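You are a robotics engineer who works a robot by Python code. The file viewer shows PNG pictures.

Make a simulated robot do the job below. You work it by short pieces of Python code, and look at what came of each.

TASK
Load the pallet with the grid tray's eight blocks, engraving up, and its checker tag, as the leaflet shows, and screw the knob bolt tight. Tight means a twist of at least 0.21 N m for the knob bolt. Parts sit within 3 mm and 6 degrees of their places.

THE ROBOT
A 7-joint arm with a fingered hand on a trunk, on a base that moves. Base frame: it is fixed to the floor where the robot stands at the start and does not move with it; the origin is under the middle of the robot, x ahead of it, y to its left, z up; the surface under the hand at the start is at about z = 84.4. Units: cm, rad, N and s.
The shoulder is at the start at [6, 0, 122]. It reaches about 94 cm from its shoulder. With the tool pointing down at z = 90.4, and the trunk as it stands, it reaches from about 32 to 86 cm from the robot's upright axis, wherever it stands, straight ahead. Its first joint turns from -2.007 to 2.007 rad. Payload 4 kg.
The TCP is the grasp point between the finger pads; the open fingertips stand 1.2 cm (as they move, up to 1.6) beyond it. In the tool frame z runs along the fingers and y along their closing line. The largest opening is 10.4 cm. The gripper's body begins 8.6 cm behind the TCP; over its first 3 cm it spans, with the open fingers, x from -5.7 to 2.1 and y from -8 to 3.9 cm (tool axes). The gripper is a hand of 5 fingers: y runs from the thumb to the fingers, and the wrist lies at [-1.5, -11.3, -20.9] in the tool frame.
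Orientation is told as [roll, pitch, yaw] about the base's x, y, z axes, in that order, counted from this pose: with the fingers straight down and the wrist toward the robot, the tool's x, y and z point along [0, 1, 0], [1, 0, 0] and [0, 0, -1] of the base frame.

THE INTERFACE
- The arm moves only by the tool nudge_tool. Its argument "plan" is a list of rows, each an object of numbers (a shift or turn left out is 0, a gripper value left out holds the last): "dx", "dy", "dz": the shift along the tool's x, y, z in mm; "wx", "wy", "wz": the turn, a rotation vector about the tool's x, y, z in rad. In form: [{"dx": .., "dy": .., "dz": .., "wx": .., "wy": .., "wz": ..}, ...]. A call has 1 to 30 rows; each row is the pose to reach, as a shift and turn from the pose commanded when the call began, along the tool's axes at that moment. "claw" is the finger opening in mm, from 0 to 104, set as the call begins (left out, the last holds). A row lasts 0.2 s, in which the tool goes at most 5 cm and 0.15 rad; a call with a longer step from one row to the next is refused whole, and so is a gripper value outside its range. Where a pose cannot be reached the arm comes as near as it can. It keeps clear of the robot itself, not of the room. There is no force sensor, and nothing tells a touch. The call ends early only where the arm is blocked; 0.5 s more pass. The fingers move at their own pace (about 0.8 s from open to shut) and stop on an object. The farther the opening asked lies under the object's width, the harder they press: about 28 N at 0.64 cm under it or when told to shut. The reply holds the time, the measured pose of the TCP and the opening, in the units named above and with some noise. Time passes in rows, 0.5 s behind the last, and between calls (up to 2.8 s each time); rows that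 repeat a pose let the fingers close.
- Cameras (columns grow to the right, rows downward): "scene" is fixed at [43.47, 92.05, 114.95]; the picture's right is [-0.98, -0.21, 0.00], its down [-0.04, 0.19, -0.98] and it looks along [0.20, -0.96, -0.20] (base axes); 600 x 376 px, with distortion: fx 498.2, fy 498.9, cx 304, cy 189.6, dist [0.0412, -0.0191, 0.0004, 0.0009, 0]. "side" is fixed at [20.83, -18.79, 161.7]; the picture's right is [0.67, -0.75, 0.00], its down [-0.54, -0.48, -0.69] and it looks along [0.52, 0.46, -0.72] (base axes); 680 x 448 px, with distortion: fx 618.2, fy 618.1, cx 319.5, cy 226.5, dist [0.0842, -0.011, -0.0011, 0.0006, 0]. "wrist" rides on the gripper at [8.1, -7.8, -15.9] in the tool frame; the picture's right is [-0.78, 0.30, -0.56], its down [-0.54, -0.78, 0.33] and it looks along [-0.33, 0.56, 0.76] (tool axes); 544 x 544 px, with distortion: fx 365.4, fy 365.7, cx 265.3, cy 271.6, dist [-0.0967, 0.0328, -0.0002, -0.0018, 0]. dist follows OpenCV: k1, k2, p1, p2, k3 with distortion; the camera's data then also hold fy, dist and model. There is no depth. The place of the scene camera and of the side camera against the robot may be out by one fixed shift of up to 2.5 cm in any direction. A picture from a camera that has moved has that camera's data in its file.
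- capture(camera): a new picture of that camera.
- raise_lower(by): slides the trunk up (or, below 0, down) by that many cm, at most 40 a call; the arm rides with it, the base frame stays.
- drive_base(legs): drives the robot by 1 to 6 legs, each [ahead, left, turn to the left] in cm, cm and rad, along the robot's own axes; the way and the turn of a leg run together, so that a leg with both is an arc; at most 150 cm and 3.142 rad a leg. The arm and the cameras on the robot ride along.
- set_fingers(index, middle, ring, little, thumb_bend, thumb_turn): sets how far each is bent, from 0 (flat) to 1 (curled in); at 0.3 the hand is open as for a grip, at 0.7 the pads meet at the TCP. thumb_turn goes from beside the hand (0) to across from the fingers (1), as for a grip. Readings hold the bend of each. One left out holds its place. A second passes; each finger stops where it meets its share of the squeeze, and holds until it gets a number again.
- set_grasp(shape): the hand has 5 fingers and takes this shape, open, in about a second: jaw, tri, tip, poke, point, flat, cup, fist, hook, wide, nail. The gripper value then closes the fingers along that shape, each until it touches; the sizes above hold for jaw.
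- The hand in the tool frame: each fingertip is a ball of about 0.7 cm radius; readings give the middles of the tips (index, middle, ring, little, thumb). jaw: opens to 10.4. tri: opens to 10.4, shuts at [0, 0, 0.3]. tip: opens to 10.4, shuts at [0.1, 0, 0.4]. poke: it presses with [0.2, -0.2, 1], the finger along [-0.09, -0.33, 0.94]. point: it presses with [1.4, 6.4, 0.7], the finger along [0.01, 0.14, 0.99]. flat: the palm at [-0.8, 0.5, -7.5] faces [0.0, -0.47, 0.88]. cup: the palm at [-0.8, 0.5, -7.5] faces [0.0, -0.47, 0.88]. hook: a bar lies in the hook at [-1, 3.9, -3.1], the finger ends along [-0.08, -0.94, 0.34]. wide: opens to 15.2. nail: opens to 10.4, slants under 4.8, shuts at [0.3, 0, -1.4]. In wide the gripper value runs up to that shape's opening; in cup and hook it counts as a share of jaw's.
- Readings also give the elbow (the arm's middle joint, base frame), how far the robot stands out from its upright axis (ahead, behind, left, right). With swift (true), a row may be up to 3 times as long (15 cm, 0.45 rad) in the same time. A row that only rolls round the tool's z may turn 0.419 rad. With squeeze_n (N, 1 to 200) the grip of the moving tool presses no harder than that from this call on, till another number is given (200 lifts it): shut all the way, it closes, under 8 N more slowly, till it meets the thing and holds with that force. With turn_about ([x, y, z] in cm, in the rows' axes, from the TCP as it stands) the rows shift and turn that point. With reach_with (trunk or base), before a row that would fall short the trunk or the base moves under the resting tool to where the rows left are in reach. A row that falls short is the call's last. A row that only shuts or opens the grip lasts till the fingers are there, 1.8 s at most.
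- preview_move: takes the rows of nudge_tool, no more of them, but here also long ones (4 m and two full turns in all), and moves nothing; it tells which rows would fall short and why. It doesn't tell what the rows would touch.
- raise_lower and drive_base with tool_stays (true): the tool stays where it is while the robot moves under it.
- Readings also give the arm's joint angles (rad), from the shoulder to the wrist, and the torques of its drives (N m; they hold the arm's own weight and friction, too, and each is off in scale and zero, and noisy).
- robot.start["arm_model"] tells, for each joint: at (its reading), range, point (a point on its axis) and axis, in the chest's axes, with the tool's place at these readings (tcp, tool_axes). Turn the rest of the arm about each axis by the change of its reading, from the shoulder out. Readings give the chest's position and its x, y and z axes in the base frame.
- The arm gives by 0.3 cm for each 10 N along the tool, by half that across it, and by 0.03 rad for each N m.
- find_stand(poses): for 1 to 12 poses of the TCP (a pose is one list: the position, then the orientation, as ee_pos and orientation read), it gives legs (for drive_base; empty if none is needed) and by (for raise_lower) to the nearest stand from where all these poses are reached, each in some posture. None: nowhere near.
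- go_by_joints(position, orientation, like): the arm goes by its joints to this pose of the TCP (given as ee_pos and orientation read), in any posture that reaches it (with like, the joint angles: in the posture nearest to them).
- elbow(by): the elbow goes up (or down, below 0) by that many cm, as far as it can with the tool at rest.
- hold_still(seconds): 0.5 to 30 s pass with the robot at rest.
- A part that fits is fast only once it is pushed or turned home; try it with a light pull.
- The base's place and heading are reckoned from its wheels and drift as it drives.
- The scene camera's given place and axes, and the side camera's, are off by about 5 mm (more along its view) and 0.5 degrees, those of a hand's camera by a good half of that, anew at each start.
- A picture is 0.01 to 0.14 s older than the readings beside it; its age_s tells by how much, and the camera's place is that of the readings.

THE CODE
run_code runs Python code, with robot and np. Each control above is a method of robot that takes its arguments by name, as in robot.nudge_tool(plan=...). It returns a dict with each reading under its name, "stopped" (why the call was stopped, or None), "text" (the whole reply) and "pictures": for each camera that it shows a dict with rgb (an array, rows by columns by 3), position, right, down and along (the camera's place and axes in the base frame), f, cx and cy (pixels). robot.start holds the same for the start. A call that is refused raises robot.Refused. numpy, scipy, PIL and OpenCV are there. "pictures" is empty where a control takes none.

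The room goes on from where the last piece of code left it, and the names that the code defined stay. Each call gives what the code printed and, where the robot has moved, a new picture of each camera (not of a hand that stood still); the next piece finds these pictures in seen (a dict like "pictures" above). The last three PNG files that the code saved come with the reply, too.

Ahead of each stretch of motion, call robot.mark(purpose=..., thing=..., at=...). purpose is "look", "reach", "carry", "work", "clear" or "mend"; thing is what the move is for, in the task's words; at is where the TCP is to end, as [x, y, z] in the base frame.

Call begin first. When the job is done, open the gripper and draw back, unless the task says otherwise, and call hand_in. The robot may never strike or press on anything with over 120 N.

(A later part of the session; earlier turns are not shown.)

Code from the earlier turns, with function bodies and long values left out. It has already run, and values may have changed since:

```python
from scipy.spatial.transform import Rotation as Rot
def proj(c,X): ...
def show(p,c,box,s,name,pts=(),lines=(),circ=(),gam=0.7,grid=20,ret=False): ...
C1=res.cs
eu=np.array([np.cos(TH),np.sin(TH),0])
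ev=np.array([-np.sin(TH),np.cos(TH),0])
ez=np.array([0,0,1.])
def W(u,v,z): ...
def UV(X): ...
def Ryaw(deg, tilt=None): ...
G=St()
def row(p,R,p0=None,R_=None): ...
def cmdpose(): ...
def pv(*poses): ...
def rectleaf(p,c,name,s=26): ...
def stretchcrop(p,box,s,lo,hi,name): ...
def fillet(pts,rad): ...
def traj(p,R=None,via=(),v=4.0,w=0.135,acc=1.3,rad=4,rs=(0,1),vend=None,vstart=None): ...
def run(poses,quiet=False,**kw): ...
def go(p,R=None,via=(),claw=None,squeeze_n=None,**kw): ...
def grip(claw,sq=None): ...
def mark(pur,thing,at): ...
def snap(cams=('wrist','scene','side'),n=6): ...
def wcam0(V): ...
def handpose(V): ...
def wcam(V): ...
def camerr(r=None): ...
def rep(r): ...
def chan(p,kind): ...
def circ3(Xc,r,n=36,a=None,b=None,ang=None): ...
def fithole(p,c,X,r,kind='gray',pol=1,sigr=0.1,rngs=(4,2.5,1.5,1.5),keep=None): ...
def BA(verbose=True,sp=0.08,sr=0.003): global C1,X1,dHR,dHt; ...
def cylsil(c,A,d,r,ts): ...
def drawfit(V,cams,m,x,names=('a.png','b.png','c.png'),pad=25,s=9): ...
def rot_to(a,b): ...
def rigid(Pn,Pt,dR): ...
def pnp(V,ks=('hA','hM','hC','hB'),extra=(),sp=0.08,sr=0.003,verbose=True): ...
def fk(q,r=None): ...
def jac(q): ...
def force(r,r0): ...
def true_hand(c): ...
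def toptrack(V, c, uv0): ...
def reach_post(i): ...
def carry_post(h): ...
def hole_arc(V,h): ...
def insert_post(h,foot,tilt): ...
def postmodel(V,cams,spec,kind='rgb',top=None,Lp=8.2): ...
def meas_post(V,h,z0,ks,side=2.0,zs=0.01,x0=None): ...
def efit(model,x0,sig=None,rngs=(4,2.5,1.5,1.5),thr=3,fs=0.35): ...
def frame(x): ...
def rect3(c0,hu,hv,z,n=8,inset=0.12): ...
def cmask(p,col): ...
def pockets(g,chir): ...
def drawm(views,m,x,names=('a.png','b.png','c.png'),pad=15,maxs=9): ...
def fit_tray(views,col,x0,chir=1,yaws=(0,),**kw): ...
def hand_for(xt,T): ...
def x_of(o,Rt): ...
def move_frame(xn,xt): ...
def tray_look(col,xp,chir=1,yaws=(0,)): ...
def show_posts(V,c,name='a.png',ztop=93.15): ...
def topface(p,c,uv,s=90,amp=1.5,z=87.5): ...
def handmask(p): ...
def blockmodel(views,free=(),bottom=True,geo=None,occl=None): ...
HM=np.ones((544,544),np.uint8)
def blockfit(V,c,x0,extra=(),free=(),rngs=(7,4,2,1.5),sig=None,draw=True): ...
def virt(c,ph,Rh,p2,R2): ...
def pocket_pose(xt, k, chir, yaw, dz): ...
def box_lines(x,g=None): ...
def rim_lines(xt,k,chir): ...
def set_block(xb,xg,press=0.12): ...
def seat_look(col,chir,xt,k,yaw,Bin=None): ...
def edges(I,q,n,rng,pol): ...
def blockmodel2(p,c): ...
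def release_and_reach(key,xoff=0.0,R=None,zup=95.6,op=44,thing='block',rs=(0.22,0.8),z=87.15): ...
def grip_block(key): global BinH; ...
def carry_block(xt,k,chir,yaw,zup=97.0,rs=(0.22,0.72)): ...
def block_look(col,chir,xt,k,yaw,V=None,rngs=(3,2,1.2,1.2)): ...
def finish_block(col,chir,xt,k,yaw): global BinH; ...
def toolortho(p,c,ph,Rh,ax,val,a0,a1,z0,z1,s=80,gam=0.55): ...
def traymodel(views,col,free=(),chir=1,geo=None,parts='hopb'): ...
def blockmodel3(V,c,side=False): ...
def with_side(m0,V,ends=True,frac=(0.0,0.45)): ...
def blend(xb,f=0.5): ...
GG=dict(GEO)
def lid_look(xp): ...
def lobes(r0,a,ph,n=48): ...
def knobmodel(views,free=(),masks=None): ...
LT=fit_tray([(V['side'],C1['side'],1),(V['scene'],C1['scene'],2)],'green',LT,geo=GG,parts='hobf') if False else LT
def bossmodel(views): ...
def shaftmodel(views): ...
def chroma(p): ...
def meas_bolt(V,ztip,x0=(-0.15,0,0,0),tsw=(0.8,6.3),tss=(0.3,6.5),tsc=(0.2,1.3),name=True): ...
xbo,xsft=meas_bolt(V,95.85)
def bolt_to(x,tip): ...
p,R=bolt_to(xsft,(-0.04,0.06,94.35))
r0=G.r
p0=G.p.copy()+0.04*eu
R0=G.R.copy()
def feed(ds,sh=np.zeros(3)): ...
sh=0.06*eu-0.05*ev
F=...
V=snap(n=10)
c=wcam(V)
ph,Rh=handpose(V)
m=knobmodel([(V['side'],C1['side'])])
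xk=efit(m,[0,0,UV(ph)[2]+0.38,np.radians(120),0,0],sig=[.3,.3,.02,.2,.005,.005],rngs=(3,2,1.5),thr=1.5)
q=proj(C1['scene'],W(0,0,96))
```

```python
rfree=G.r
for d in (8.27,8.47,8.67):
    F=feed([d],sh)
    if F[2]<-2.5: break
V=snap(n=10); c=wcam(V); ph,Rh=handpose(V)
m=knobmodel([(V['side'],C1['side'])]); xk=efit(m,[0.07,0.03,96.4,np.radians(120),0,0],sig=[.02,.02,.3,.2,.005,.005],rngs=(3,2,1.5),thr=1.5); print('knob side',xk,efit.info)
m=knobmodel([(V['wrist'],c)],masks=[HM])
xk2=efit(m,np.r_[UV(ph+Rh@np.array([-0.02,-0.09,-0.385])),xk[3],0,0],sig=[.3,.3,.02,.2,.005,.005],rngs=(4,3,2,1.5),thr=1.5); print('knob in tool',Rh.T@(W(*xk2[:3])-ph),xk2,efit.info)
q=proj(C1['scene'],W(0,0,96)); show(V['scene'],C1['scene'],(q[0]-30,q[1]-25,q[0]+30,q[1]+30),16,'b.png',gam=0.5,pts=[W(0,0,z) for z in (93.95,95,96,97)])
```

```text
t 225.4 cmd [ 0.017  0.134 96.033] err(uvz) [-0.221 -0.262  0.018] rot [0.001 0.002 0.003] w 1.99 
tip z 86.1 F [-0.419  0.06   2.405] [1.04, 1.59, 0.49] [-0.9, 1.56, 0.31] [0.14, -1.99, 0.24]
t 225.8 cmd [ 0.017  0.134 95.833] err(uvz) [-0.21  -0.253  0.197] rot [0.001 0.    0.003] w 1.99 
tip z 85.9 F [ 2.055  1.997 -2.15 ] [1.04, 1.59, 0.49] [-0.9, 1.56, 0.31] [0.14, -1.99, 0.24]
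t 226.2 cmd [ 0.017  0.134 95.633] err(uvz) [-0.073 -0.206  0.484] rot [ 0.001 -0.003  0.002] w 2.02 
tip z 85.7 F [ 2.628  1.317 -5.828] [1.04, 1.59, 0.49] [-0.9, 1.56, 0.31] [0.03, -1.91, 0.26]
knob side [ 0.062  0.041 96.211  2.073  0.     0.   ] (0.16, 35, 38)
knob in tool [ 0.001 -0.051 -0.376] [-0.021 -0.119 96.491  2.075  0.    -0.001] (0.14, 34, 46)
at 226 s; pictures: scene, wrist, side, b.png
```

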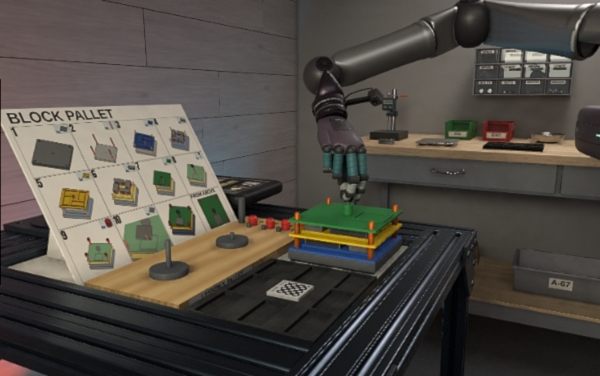

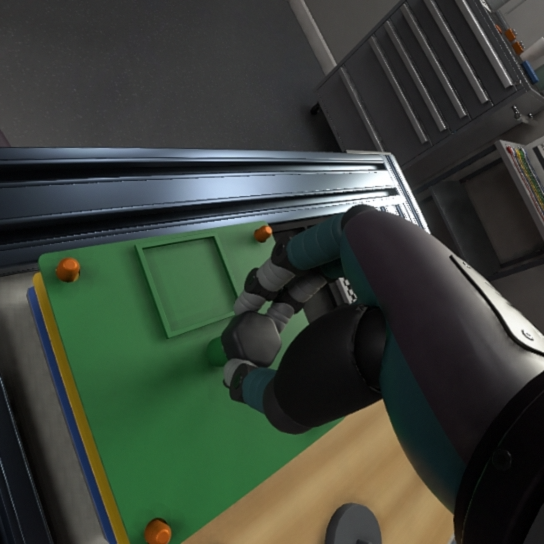

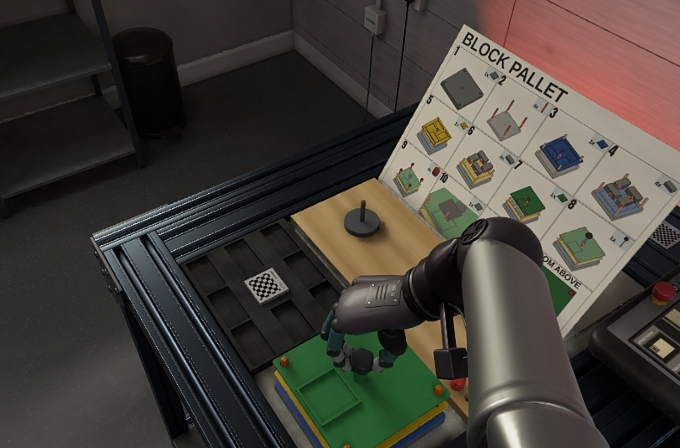

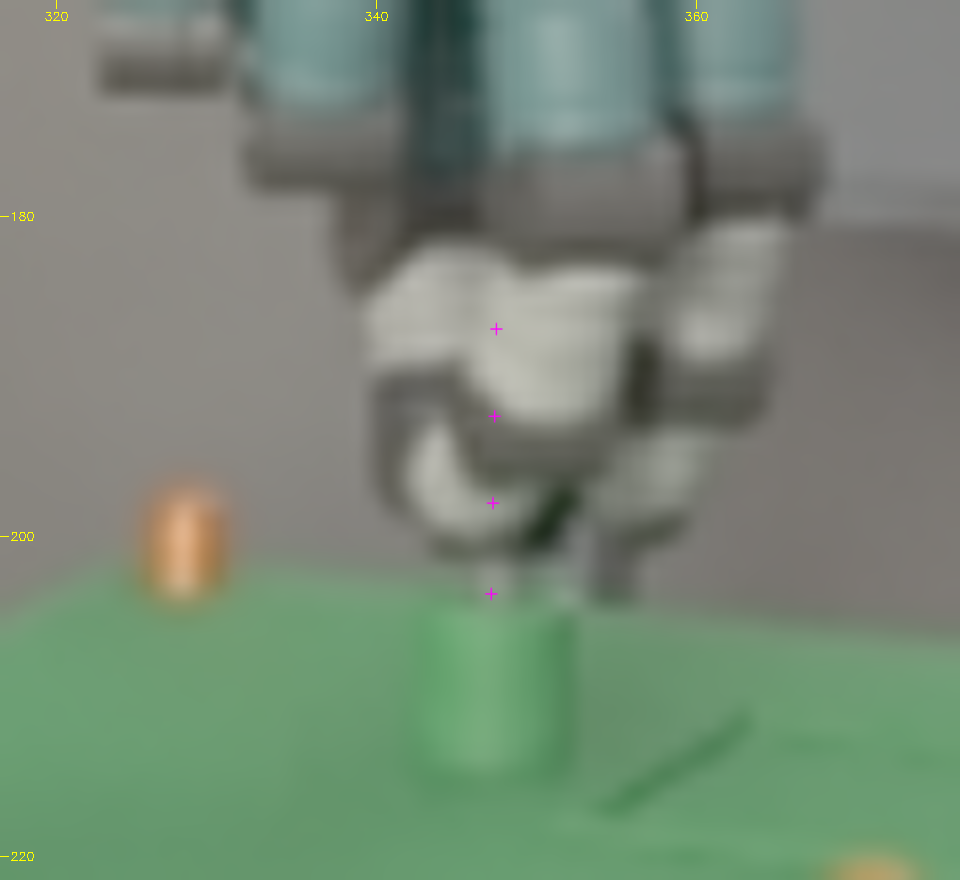

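```python
def wrench(r,r0):
    J=jac(r['joint angles']); dt=np.array(r['joint torques'])-r0['joint torques']
    sg=np.array([.4,.5,.4,.3,.06,.08,.04]); A=J.T/sg[:,None]
    pri=np.diag([1/20,1/20,1/20,1/0.3,1/0.3,1/5]); w=np.linalg.lstsq(np.r_[A,pri],np.r_[dt/sg,np.zeros(6)],rcond=None)[0]; return w
KT=np.array([0.0,-0.06,0])
def turn_rows(deg,dz=0.0,step=0.145,kt=None):
    kt=KT if kt is None else kt
    C=G.p+G.R@kt; n=int(np.ceil(abs(np.radians(deg))/step))+1
    w=np.ones(n); w[0]=0.5; w[-1]=0.5; s=np.cumsum(w)/w.sum(); rows=[]
    for f in s:
        Rz=Rot.from_rotvec([0,0,np.radians(deg)*f]).as_matrix(); rows.append((C+Rz@(G.p-C)+[0,0,dz*f],Rz@G.R))
    return rows
def knob_look(name='b.png',z=None):
    V=snap(n=10); c=wcam(V); ph,Rh=handpose(V); yaw=np.arctan2(Rh[:,1]@ev,Rh[:,1]@eu)
    m=knobmodel([(V['wrist'],c)],masks=[HM]); best=None
    for d in (0,0.26,-0.26,0.52):
        x=efit(m,np.r_[UV(ph+Rh@np.array([0,-0.06,-0.385])),yaw-np.pi/6+d,0,0],sig=[.3,.3,.02,.3,.005,.005],rngs=(4,3,2,1.5),thr=1.5)
        sc=efit.info[1]/(0.1+efit.info[0])
        if best is None or sc>best[0]: best=(sc,x,efit.info,efit.D)
    x=best[1]; efit.D=best[3]; drawm([(V['wrist'],c,0)],m,x,pad=25)
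    rel=(np.degrees(x[3]-yaw)+30+30)%60-30
    print('hand yaw %.1f'%np.degrees(yaw),'knob in tool',Rh.T@(W(*x[:3])-ph),'knob rel. angle %.1f'%rel,best[2])
    q=proj(C1['scene'],W(0,0,95)); show(V['scene'],C1['scene'],(int(q[0])-22,int(q[1])-18,int(q[0])+22,int(q[1])+20),20,name,gam=0.5,pts=[W(0,0,z) for z in (93.95,95,96,97)])
    return V
mark('work','knob bolt',G.p)
r=run(turn_rows(-150,dz=0.0)); print(r['fingertips'],r['joint torques'],r['joint angles'],r['elbow'],r['text'].split('\n')[10])
V=knob_look()
```

```text
t 230.8 cmd [ 0.115  0.072 95.633] err(uvz) [ 0.022 -0.068  0.384] rot [-0.001 -0.005 -0.   ] w 1.98 
[[0.78, 1.54, 0.43], [-0.9, 1.56, 0.31], [-2.47, -0.43, -6.63], [-3.68, -0.59, -7.06], [0.07, -2.0, 0.17]] [1.94, -13.37, -3.91, -1.47, -0.21, -0.07, 0.08] [-0.981, 1.014, -0.913, 1.962, 1.386, 0.154, -0.279] [22.26, 24.6, 140.47] joints allow a turn about the tool's z of: [0.0, 0.0]
hand yaw -17.6 knob in tool [-0.094 -0.132 -0.391] knob rel. angle 17.2 (0.06, 25, 42)
at 231 s; pictures: scene, wrist, side, a.png, b.png
```

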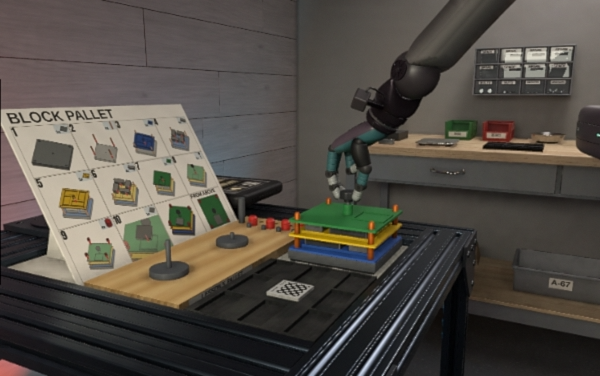

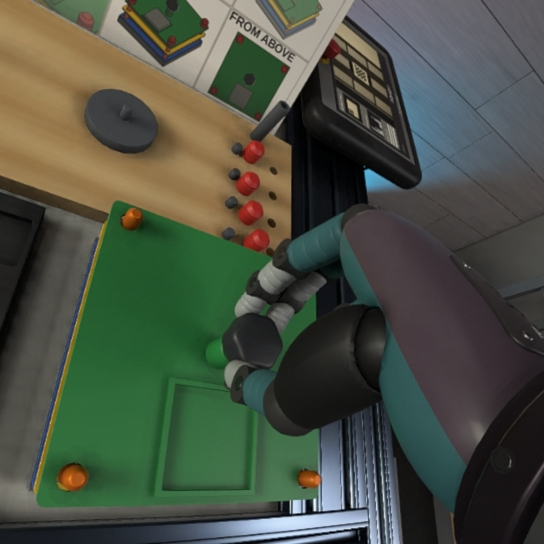

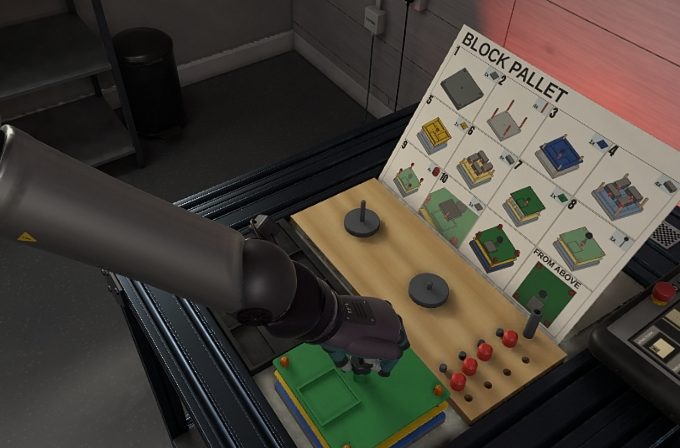

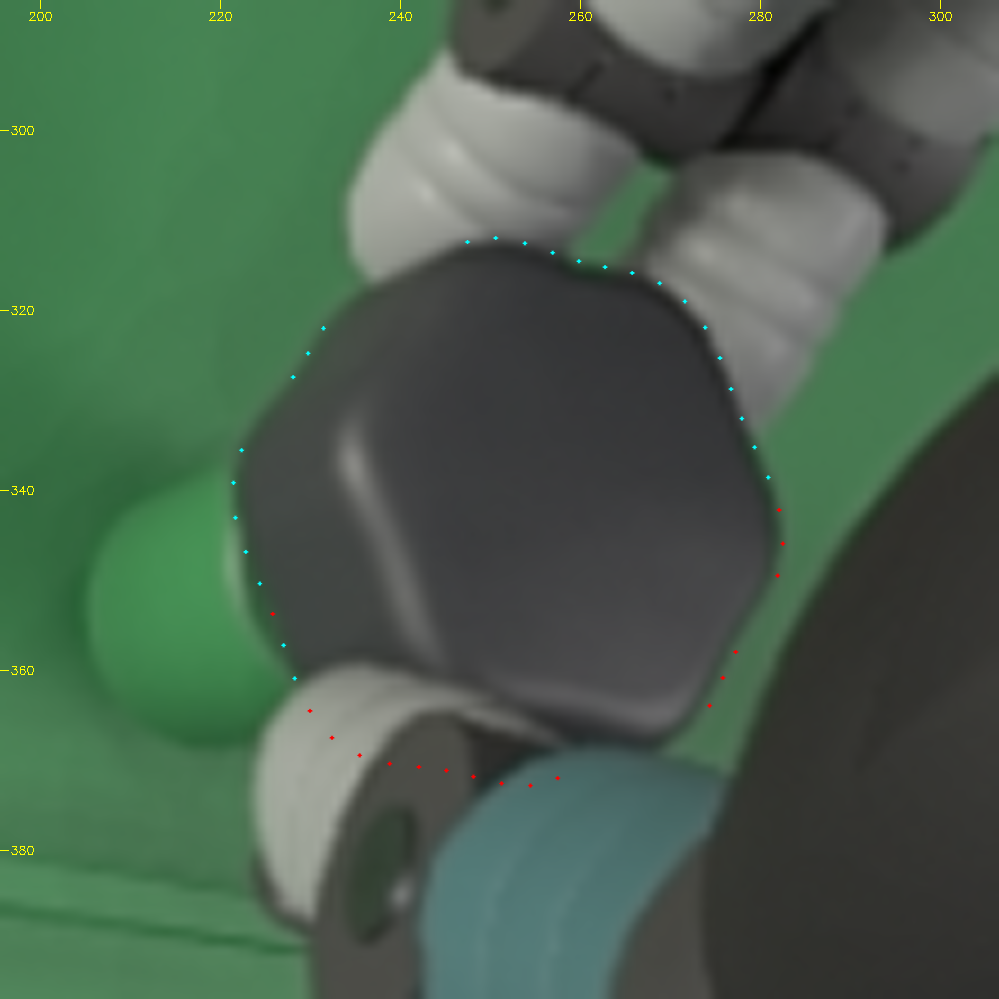

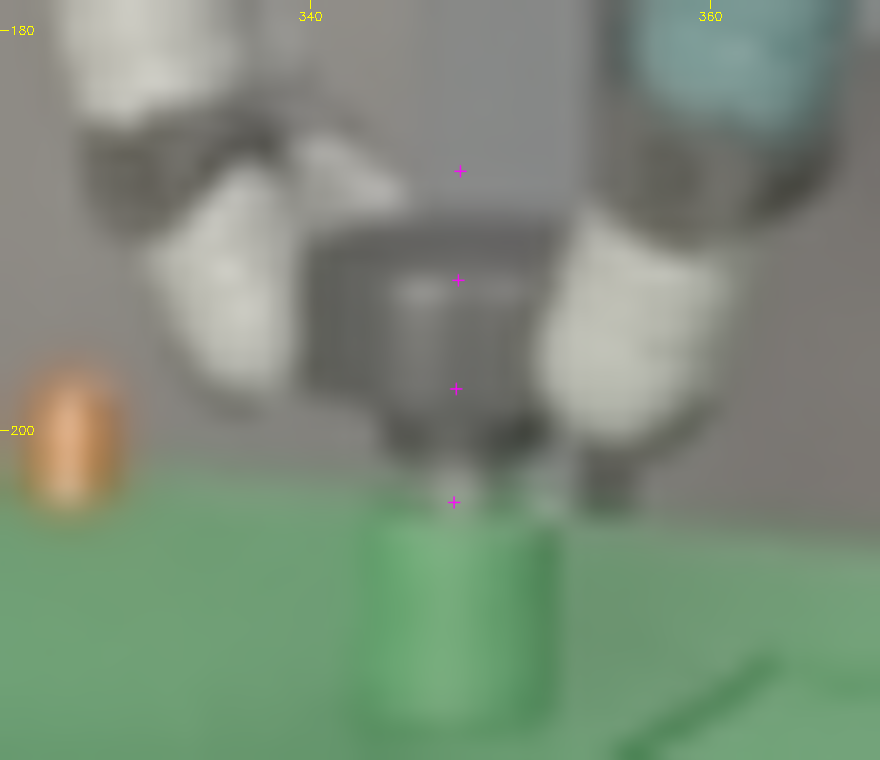

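```python
print(R0)
import types
used=set()
for n,f in list(globals().items()):
    if isinstance(f,types.FunctionType) and f.__globals__ is globals():
        def names(co):
            s=set(co.co_names)
            for k in co.co_consts:
                if isinstance(k,types.CodeType): s|=names(k)
            return s
        used|={(x,n) for x in names(f.__code__) if x in globals() and not callable(globals()[x]) and not isinstance(globals()[x],types.ModuleType)}
d={}
for x,n in used: d.setdefault(x,[]).append(n)
print({k:v[:4] for k,v in d.items()})
print(G.R, np.degrees(np.arctan2(G.R[:,1]@ev,G.R[:,1]@eu)))
```

```text
[[-0.884 -0.468 -0.   ]
 [-0.468  0.883  0.025]
 [-0.011  0.022 -1.   ]]
{'c_': ['mm', 'edges', 'ray', 'efit'], 'G': ['turn_rows', 'traj', 'carry_block', 'rigid'], 'robot': ['camerr', 'run', 'cmdpose', 'pv'], 'ez': ['rectleaf', 'shaftmodel', 'ms', 'W'], 'T': ['knob_look', 'handpose', 'fk', 'grip_block'], 'eu': ['rectleaf', 'fithole', 'rep', 'shaftmodel'], 'X1': ['BA', 'rectleaf', 'pnp', 'reach_post'], 'BG': ['with_side', 'blockfit', 'blockmodel', 'blend'], 'dHR': ['wcam', 'true_hand', 'wcam0', 'BA'], 'r': ['snap', 'insert_post', 'set_block', 'reach_post'], 'HOLE': ['insert_post', 'hole_arc', 'carry_post', 'meas_post'], 'C1': ['insert_post', 'blockfit', 'meas_bolt', 'lid_look'], 'p': ['turn_rows', 'traj', 'carry_block', 'rigid'], 'R': ['run', 'snap', 'turn_rows', 'traj'], 'r0': ['feed'], 'x': ['BA', 'efit', 'pnp', 'tri'], 'GEO': ['rim_lines', 'traymodel', 'pocket_pose'], 'C0': ['BA', 'res'], 'offins': ['carry_post'], 'HM': ['blockfit', 'blockmodel2', 'blockmodel3', 'knob_look'], 'Rh': ['finish_block'], 'xb': ['finish_block'], 'ev': ['shaftmodel', 'ms', 'circ3', 'UV'], 'r_': ['BA', 'efit', 'carry_post', 'pocket_pose'], 'ph': ['finish_block'], 'ux': ['mm',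 'with_side', 'traymodel'], 'BinH': ['grip_block', 'carry_block', 'block_look', 'seat_look'], 'KG': ['knobmodel', 'm'], 'X': ['res', 'BA'], 'uy': ['with_side', 'mm', 'traymodel'], 'OBS': ['res', 'BA'], 'ZB': ['pnp', 'hole_arc'], 'dHt': ['BA', 'wcam', 'true_hand', 'wcam0'], 'R0': ['Rof', 'oof', 'feed'], 'KT': ['turn_rows'], 'O': ['ortho', 'W', 'UV'], 'Rins': ['carry_post'], 'BLK': ['grip_block', 'release_and_reach'], 'LT': ['meas_bolt'], 'FK': ['cmdpose'], 'PLANES': ['BA'], 'PK': ['traymodel'], 'p0': ['feed'], 'VIEWS': ['BA'], 'TIP': ['BA'], 'HEt': ['true_hand', 'handpose'], 'tipobs': ['res'], 'TH': ['Ryaw'], 'E3': ['frame', 'x_of'], 'HER': ['true_hand', 'handpose'], 'tw': ['res'], 'GG': ['lid_look'], 'xg': ['finish_block'], 'keys': ['res'], 'POST': ['reach_post']}
[[ 0.531  0.847  0.013]
 [ 0.847 -0.531 -0.021]
 [-0.011  0.022 -1.   ]] -17.589379744966923
at 231 s; pictures: none, as the robot has not moved
```

```python
R0=np.array([[0,1,0],[1,0,0],[0,0,-1.]]); print(Ryaw(0))
for dg in (-120,-150,-180):
    rows=turn_rows(dg); rr=robot.preview_move(plan=[row(a,b) for a,b in rows]); print(dg,len(rows),rr['text'].split('\nfingertips')[0])
print(G.r['text'])
```

```text
[[ 0.25   0.968  0.   ]
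 [ 0.968 -0.25   0.   ]
 [ 0.     0.    -1.   ]]
-120 16 every row is in reach
-150 20 every row is in reach
-180 23 would fall short: row 22, 23 (row 22: joint 6, 7 at its end (1 is at the shoulder); short by 0.1 cm and 0.07 rad; another posture of the arm reaches the last pose; with reach_with the robot looks for a place from which the rows are in reach)
time: 230.8
ee_pos: [54.33, 4.55, 95.95]
orientation: [-0.01, -0.027, -0.559]
width: 1.98
shape: tri
bend: [0.63, 0.64, 1.0, 1.0, 0.58, 1.0]
fingertips: [[0.78, 1.54, 0.43], [-0.9, 1.56, 0.31], [-2.47, -0.43, -6.63], [-3.68, -0.59, -7.06], [0.07, -2.0, 0.17]]
joint angles: [-0.981, 1.014, -0.913, 1.962, 1.386, 0.154, -0.279]
joint torques: [1.94, -13.37, -3.91, -1.47, -0.21, -0.07, 0.08]
elbow: [22.26, 24.6, 140.47]
joints allow a turn about the tool's z of: [0.0, 0.0]
trunk travel left (down, up): [-80.0, 19.0]
robot x, y, heading: [0.12, 0.18, -0.001]
stands out: [58.8, 27.6, 33.2, 27.6]
chest position: [0.02, 0.14, 121.92]
chest axes: [[1.0, -0.0003, -0.0006], [0.0003, 1.0, -0.0015], [0.0006, 0.0015, 1.0]]
at 231 s; pictures: scene, wrist, side
```

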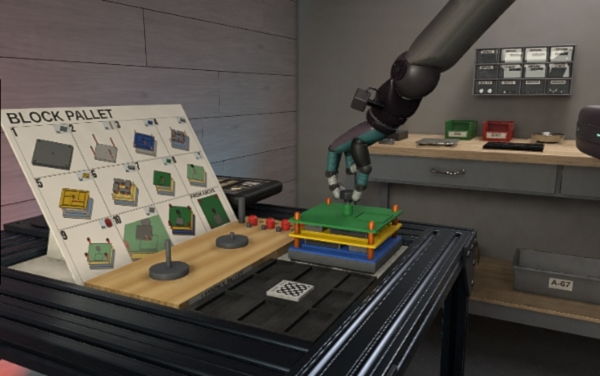

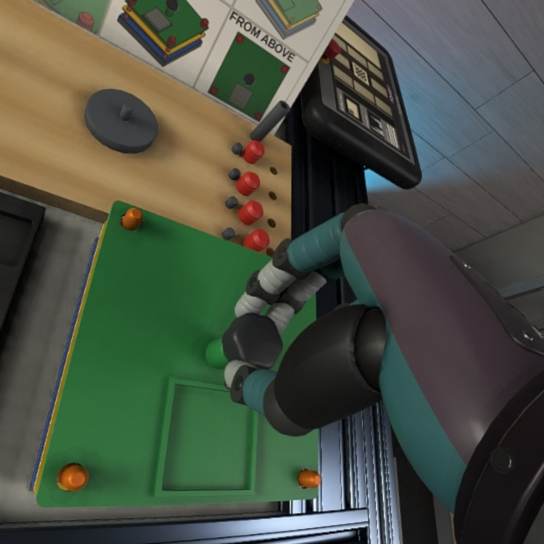

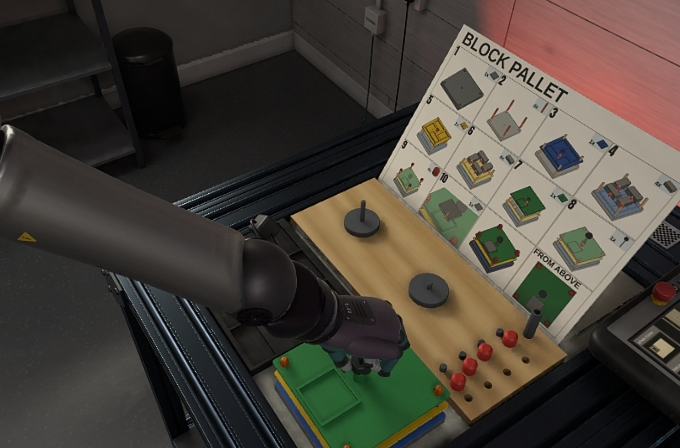

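```python
KT=np.array([-0.04,-0.09,0])
Va=V
r=run(turn_rows(-130,dz=0.0)); print(r['fingertips'],r['joint torques'],r['joint angles'],r['elbow'],r['text'].split('\n')[9:11])
V=knob_look()
xl=fit_tray([(V['side'],C1['side'],1),(V['scene'],C1['scene'],2)],'green',LT,geo=GG,parts='of')
V=knob_look()
```

```text
t 234.8 cmd [-0.038 -0.021 95.633] err(uvz) [-0.053 -0.137  0.4  ] rot [-0.007 -0.002  0.004] w 2.04 
[[0.88, 1.62, 0.44], [-1.05, 1.51, 0.24], [-2.47, -0.43, -6.63], [-3.68, -0.59, -7.06], [0.27, -1.91, 0.14]] [2.22, -19.88, -4.75, -1.36, -0.01, -0.01, 0.08] [-0.679, 1.464, -1.225, 1.103, 0.899, 1.84, 2.447] [33.05, 22.25, 125.7] ['elbow: [33.05, 22.25, 125.7]', "joints allow a turn about the tool's z of: [0.698, -6.283]"]
hand yaw -147.4 knob in tool [ 0.017 -0.049 -0.385] knob rel. angle 9.8 (0.09, 28, 42)
tray [-0.036  0.036 91.977 -0.009 -0.003  0.002] (0.21, 130, 176)
hand yaw -147.4 knob in tool [ 0.017 -0.047 -0.385] knob rel. angle 9.8 (0.09, 29, 42)
at 235 s; pictures: scene, wrist, side, a.png, b.png
```

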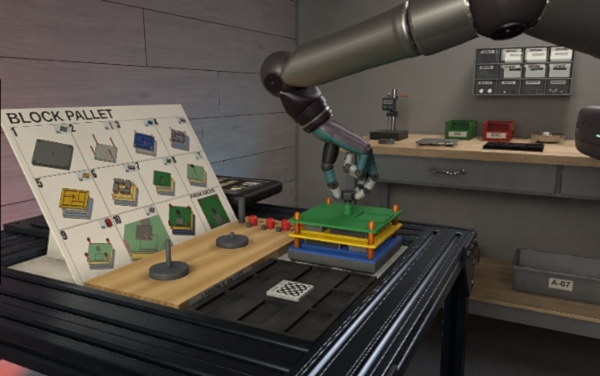

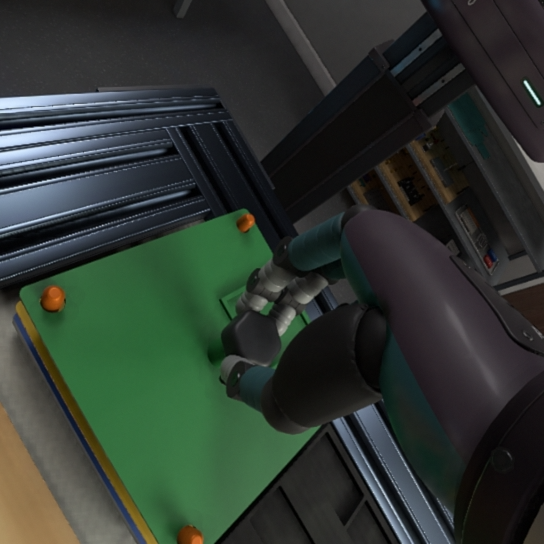

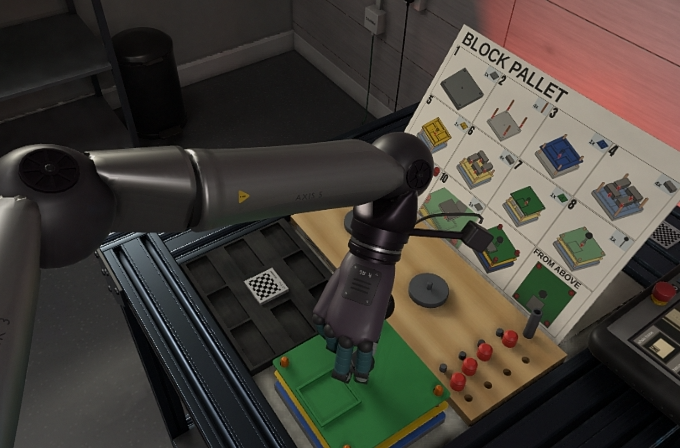

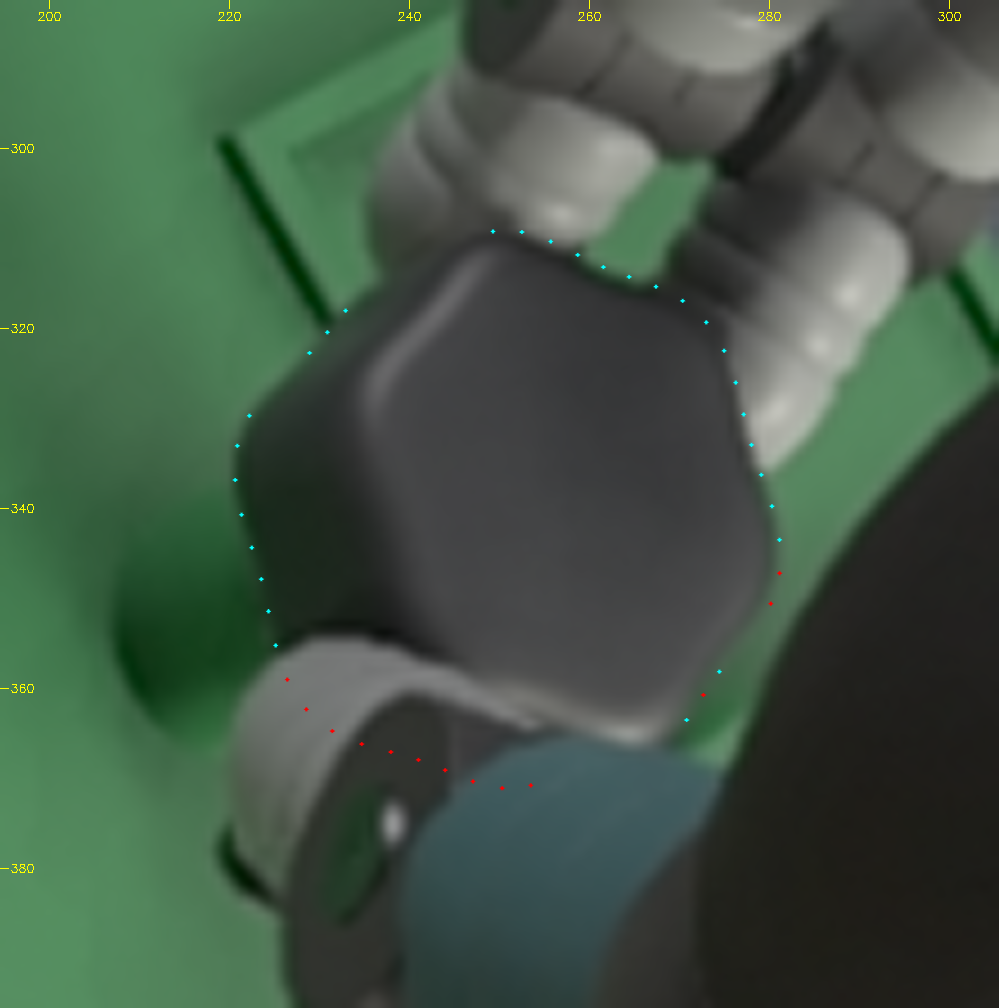

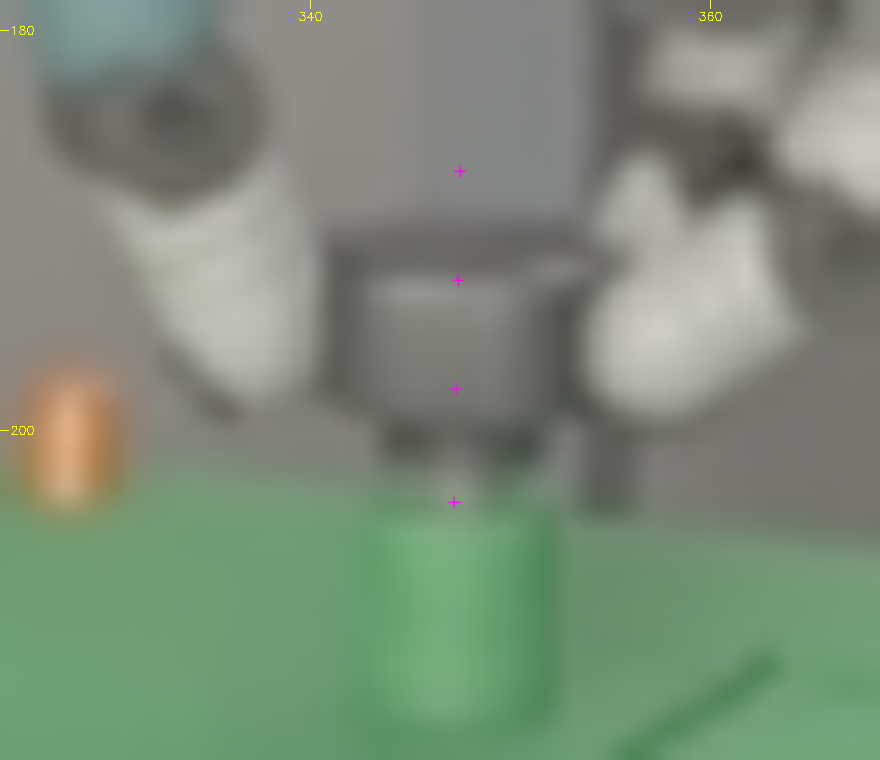

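```python
def knob_h(V,pr=True):
    g=V['scene']['f32'].mean(2); out=[]
    for cols,(y0,y1),sg in (((344,345),(198,206),1),((350,351),(198,206),1),((346,347,348,349,350),(186,194),-1)):
        pr_=g[y0:y1+1,list(cols)].mean(1); d=sg*np.diff(pr_); i=np.argmax(d); a,b=max(i-1,0),min(i+2,len(d)); w=np.clip(d[a:b],0,None)
        out.append(y0+0.5+np.sum(np.arange(a,b)*w)/w.sum())
    return np.round(out,2)
print(knob_h(Va),knob_h(V))
for VV in (Va,V): print(np.round(VV['scene']['f32'].mean(2)[186:207,343:353]).astype(int))
```

```text
[201.51 201.6  189.15] [201.8  201.97 189.41]
[[ 76  72  72  72  73  73  72  72  72  72]
 [100  83  72  72  73  73  73  73  72  72]
 [119 112  80  71  73  73  73  72  72  71]
 [ 92  87  70  59  58  59  59  59  61  62]
 [ 48  47  45  43  43  43  43  43  44  45]
 [ 35  37  39  40  41  41  40  40  40  46]
 [ 39  43  49  51  50  49  49  48  46  56]
 [ 41  53  74  79  65  57  60  61  54  63]
 [ 39  48  64  65  54  48  51  50  49  81]
 [ 38  46  57  58  49  46  47  44  53 101]
 [ 39  45  54  55  47  44  45  44  59 108]
 [ 38  44  51  52  46  44  44  43  58 105]
 [ 38  43  49  50  44  43  43  42  48  88]
 [ 46  37  40  42  40  38  38  36  33  56]
 [ 58  34  30  35  40  35  28  22  19  38]
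 [ 59  40  33  38  44  37  27  23  29  46]
 [ 63  58  49  54  65  57  38  39  54  64]
 [ 62  58  59  68  84  76  51  48  63  69]
 [ 62  57  60  66  80  75  56  54  67  78]
 [ 63  68  75  78  80  76  68  65  60  55]
 [ 61  67  75  81  82  76  67  60  50  44]]
[[75 75 73 70 69 70 70 70 69 70]
 [74 74 73 70 70 70 70 70 70 70]
 [74 74 72 69 70 70 70 70 70 70]
 [70 68 64 61 62 63 63 63 63 64]
 [53 50 49 48 49 48 46 44 44 44]
 [42 43 42 44 44 42 41 40 42 44]
 [41 47 51 50 48 45 46 47 54 64]
 [54 73 83 82 77 72 71 63 53 46]
 [51 64 72 71 71 71 72 61 45 34]
 [48 59 64 65 65 65 65 55 42 32]
 [47 56 61 61 61 61 60 52 42 32]
 [46 54 58 59 58 58 58 50 41 32]
 [44 51 55 55 55 55 55 48 40 31]
 [42 43 47 48 48 48 49 44 37 32]
 [53 33 30 35 39 37 34 30 28 39]
 [57 35 31 36 46 42 31 24 24 44]
 [60 50 48 51 60 54 40 36 42 55]
 [61 57 59 65 75 68 49 47 56 60]
 [61 57 60 63 72 69 56 52 53 51]
 [62 68 75 79 79 75 68 64 53 47]
 [60 66 74 81 83 76 68 60 50 44]]
at 235 s; pictures: none, as the robot has not moved
```

```python
CK=(G.p+G.R@KT).copy(); print(UV(CK))
def roll_rows(y0,y1,z0,z1,step,ramp=2):
    n=int(np.ceil(abs(np.radians(y1-y0))/step))+ramp
    w=np.ones(n); rr=(np.arange(ramp)+1)/(ramp+1); w[:ramp]=rr; w[-ramp:]=rr[::-1]; s=np.cumsum(w)/w.sum()
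    return [(np.r_[CK[:2],z0+(z1-z0)*f],Ryaw(y0+(y1-y0)*f)) for f in s]
def prev(rows): return robot.preview_move(plan=[row(a,b) for a,b in rows])['text'].split('\nfingertips')[0]
z=95.98
print(prev([(np.r_[CK[:2],z],Ryaw(y)) for y in list(range(-147,193,25))+[192]+list(range(167,-169,-25))+[-168]]))
```

```text
[ 0.017  0.061 95.631]
would fall short: row 9, 10, 11, 12, 13, 14, 16, 17, 18, 19, 20, 21, 22 (row 9: joint 6, 7 at its end (1 is at the shoulder); short by 0.2 cm and 2.059 rad; another posture of the arm reaches the last pose; with reach_with the robot looks for a place from which the rows are in reach)
at 235 s; pictures: scene, wrist, side
```

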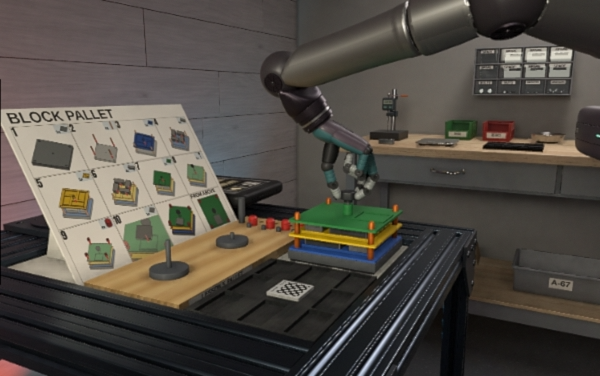

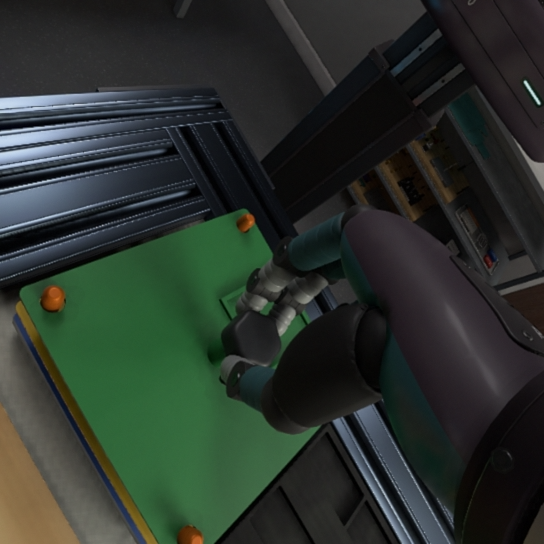

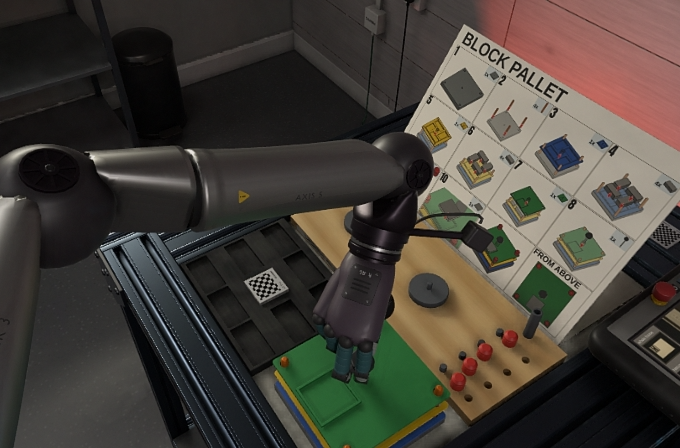

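```python
YAW=-147.6
def roll_plan(ys,zs):
    return [dict(dx=0.0,dy=0.0,dz=float(-(z-G.p[2])*10),wx=0.0,wy=0.0,wz=float(-np.radians(y-YAW))) for y,z in zip(ys,zs)]
def roll(y1,dz=0.0,step=0.22,ramp=2,**kw):
    global YAW
    n=int(np.ceil(abs(np.radians(y1-YAW))/step))+ramp
    w=np.ones(n); rr=(np.arange(ramp)+1)/(ramp+1); w[:ramp]=rr; w[-ramp:]=rr[::-1]; s=np.cumsum(w)/w.sum()
    r=robot.nudge_tool(plan=roll_plan(YAW+(y1-YAW)*s,G.p[2]+dz*s),**kw)
    YAW=y1; G.p=G.p+[0,0,dz]; G.R=Ryaw(y1); G.r=r; G.log.append((G.p.copy(),G.R.copy(),{k:v for k,v in r.items() if k!='pictures'})); rep(r)
    if r['stopped'] or 'short' in r['text']: print('!!',r['text']); raise RuntimeError('stopped')
    return r
CK[:2]=W(0.03,0.09,0)[:2]
r1=G.r
r=run([(np.r_[CK[:2],95.85],G.R),(np.r_[CK[:2],95.98],Ryaw(YAW))],claw=50); print(r['fingertips'],'wrench before release',wrench(r1,r))
ys=list(range(-120,193,26))+list(range(166,-169,-26))+[-168]
print(robot.preview_move(plan=roll_plan(ys,[G.p[2]]*len(ys)))['text'].split('\nfingertips')[0])
V=knob_look(); print(knob_h(V))
```

```text
t 236.6 cmd [ 0.03  0.09 95.98] err(uvz) [-0.007 -0.065  0.032] rot [ 0.001 -0.001  0.003] w 5.1 
[[0.83, 3.21, 0.31], [-0.93, 3.21, 0.27], [-2.53, -0.69, -5.48], [-3.57, -0.9, -6.26], [0.0, -3.32, 0.32]] wrench before release [ 2.413  1.105 -4.743  0.03   0.143 -0.211]
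every row is in reach
hand yaw -147.5 knob in tool [-0.024 -0.01  -0.37 ] knob rel. angle 10.5 (0.1, 30, 42)
[201.86 201.99 189.42]
at 237 s; pictures: scene, wrist, side, a.png, b.png
```

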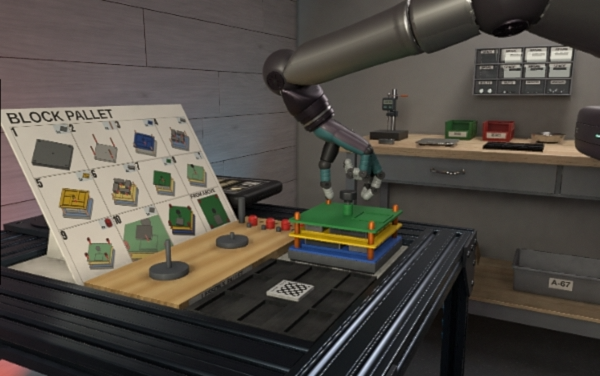

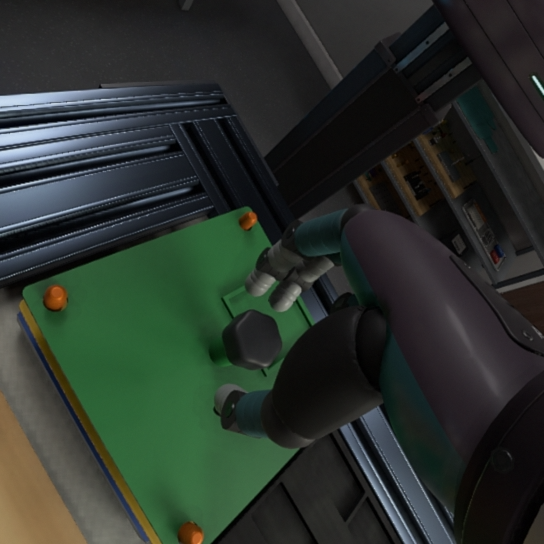

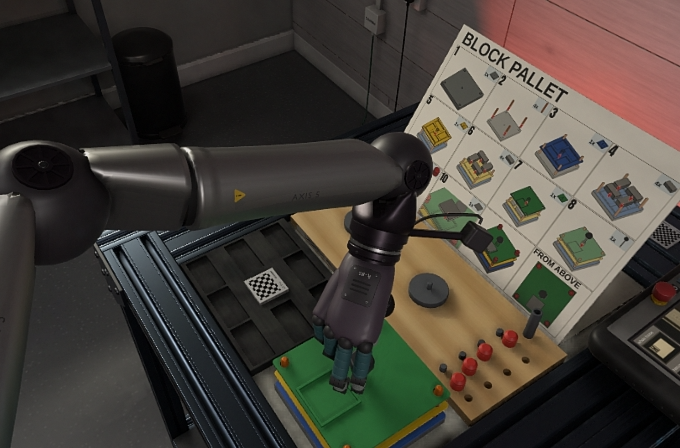

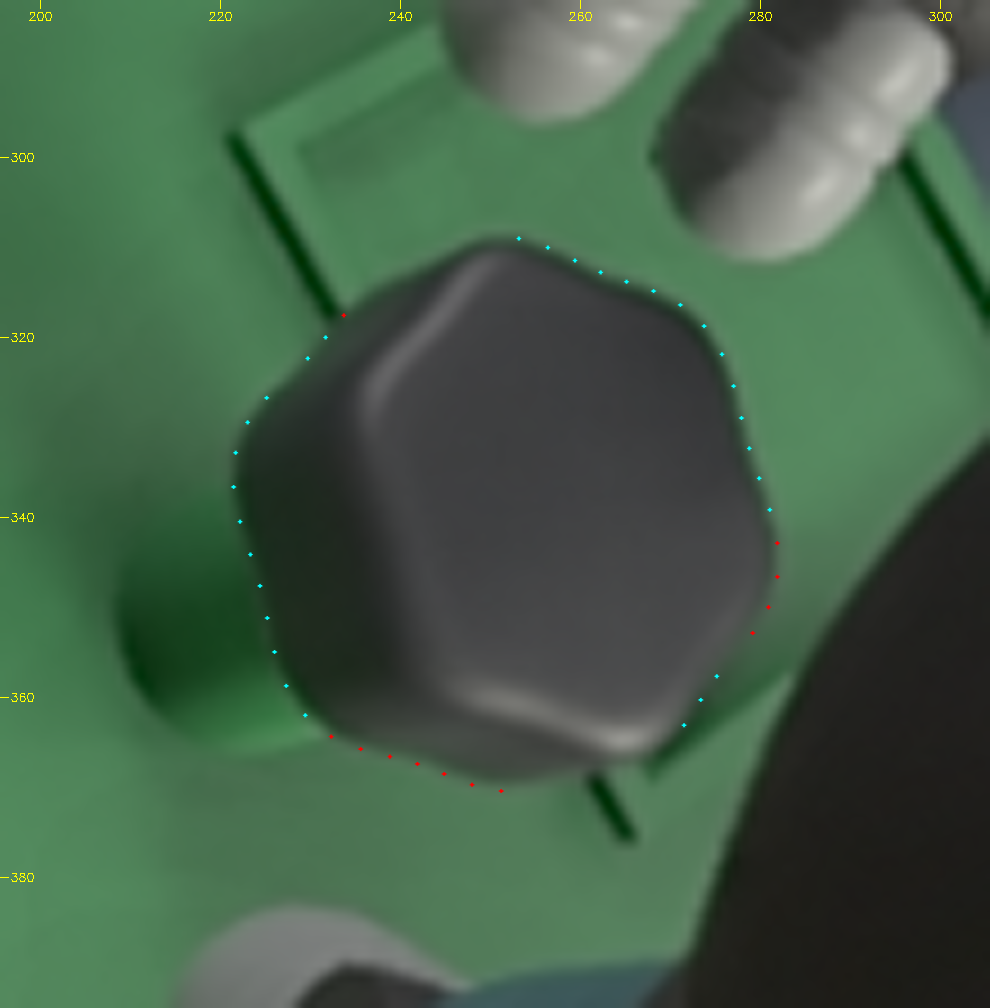

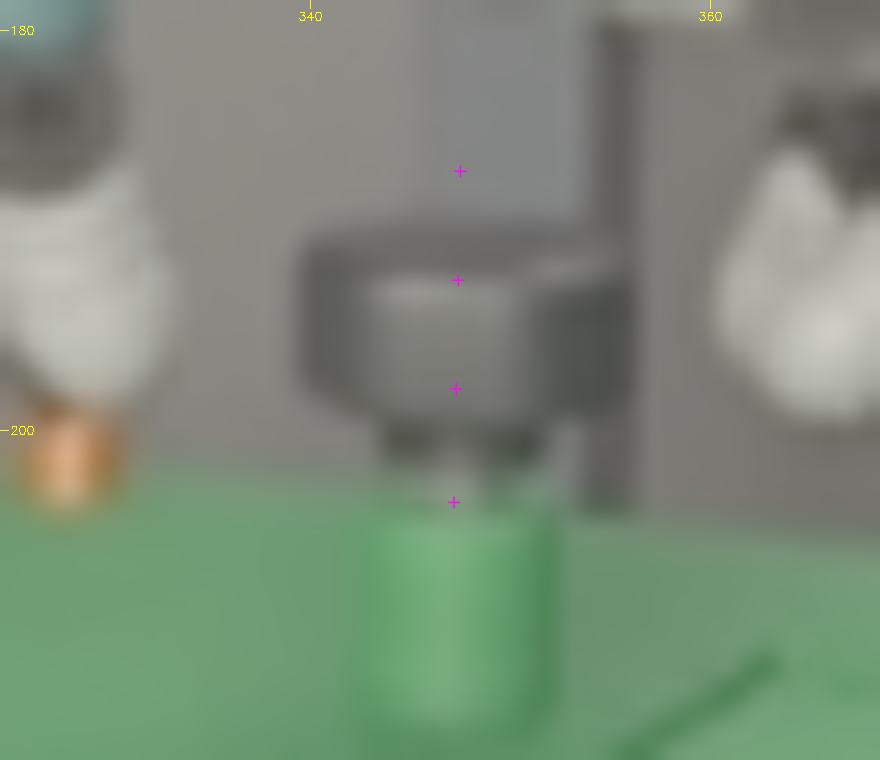

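```python
r=roll(162.5,step=0.36); print(r['joint angles'],r['elbow'])
V=knob_look(); print(knob_h(V))
```

```text
t 241.8 cmd [ 0.03  0.09 95.98] err(uvz) [ 0.049 -0.285  0.009] rot [-0.001 -0.003 -0.002] w 5.11 
[0.567, 1.503, 1.309, 1.168, -0.826, 1.646, -2.049] [35.54, -18.48, 124.58]
hand yaw 162.4 knob in tool [ 0.003  0.028 -0.391] knob rel. angle 0.3 (0.07, 32, 42)
[201.88 201.99 189.4 ]
at 242 s; pictures: scene, wrist, side, a.png, b.png
```

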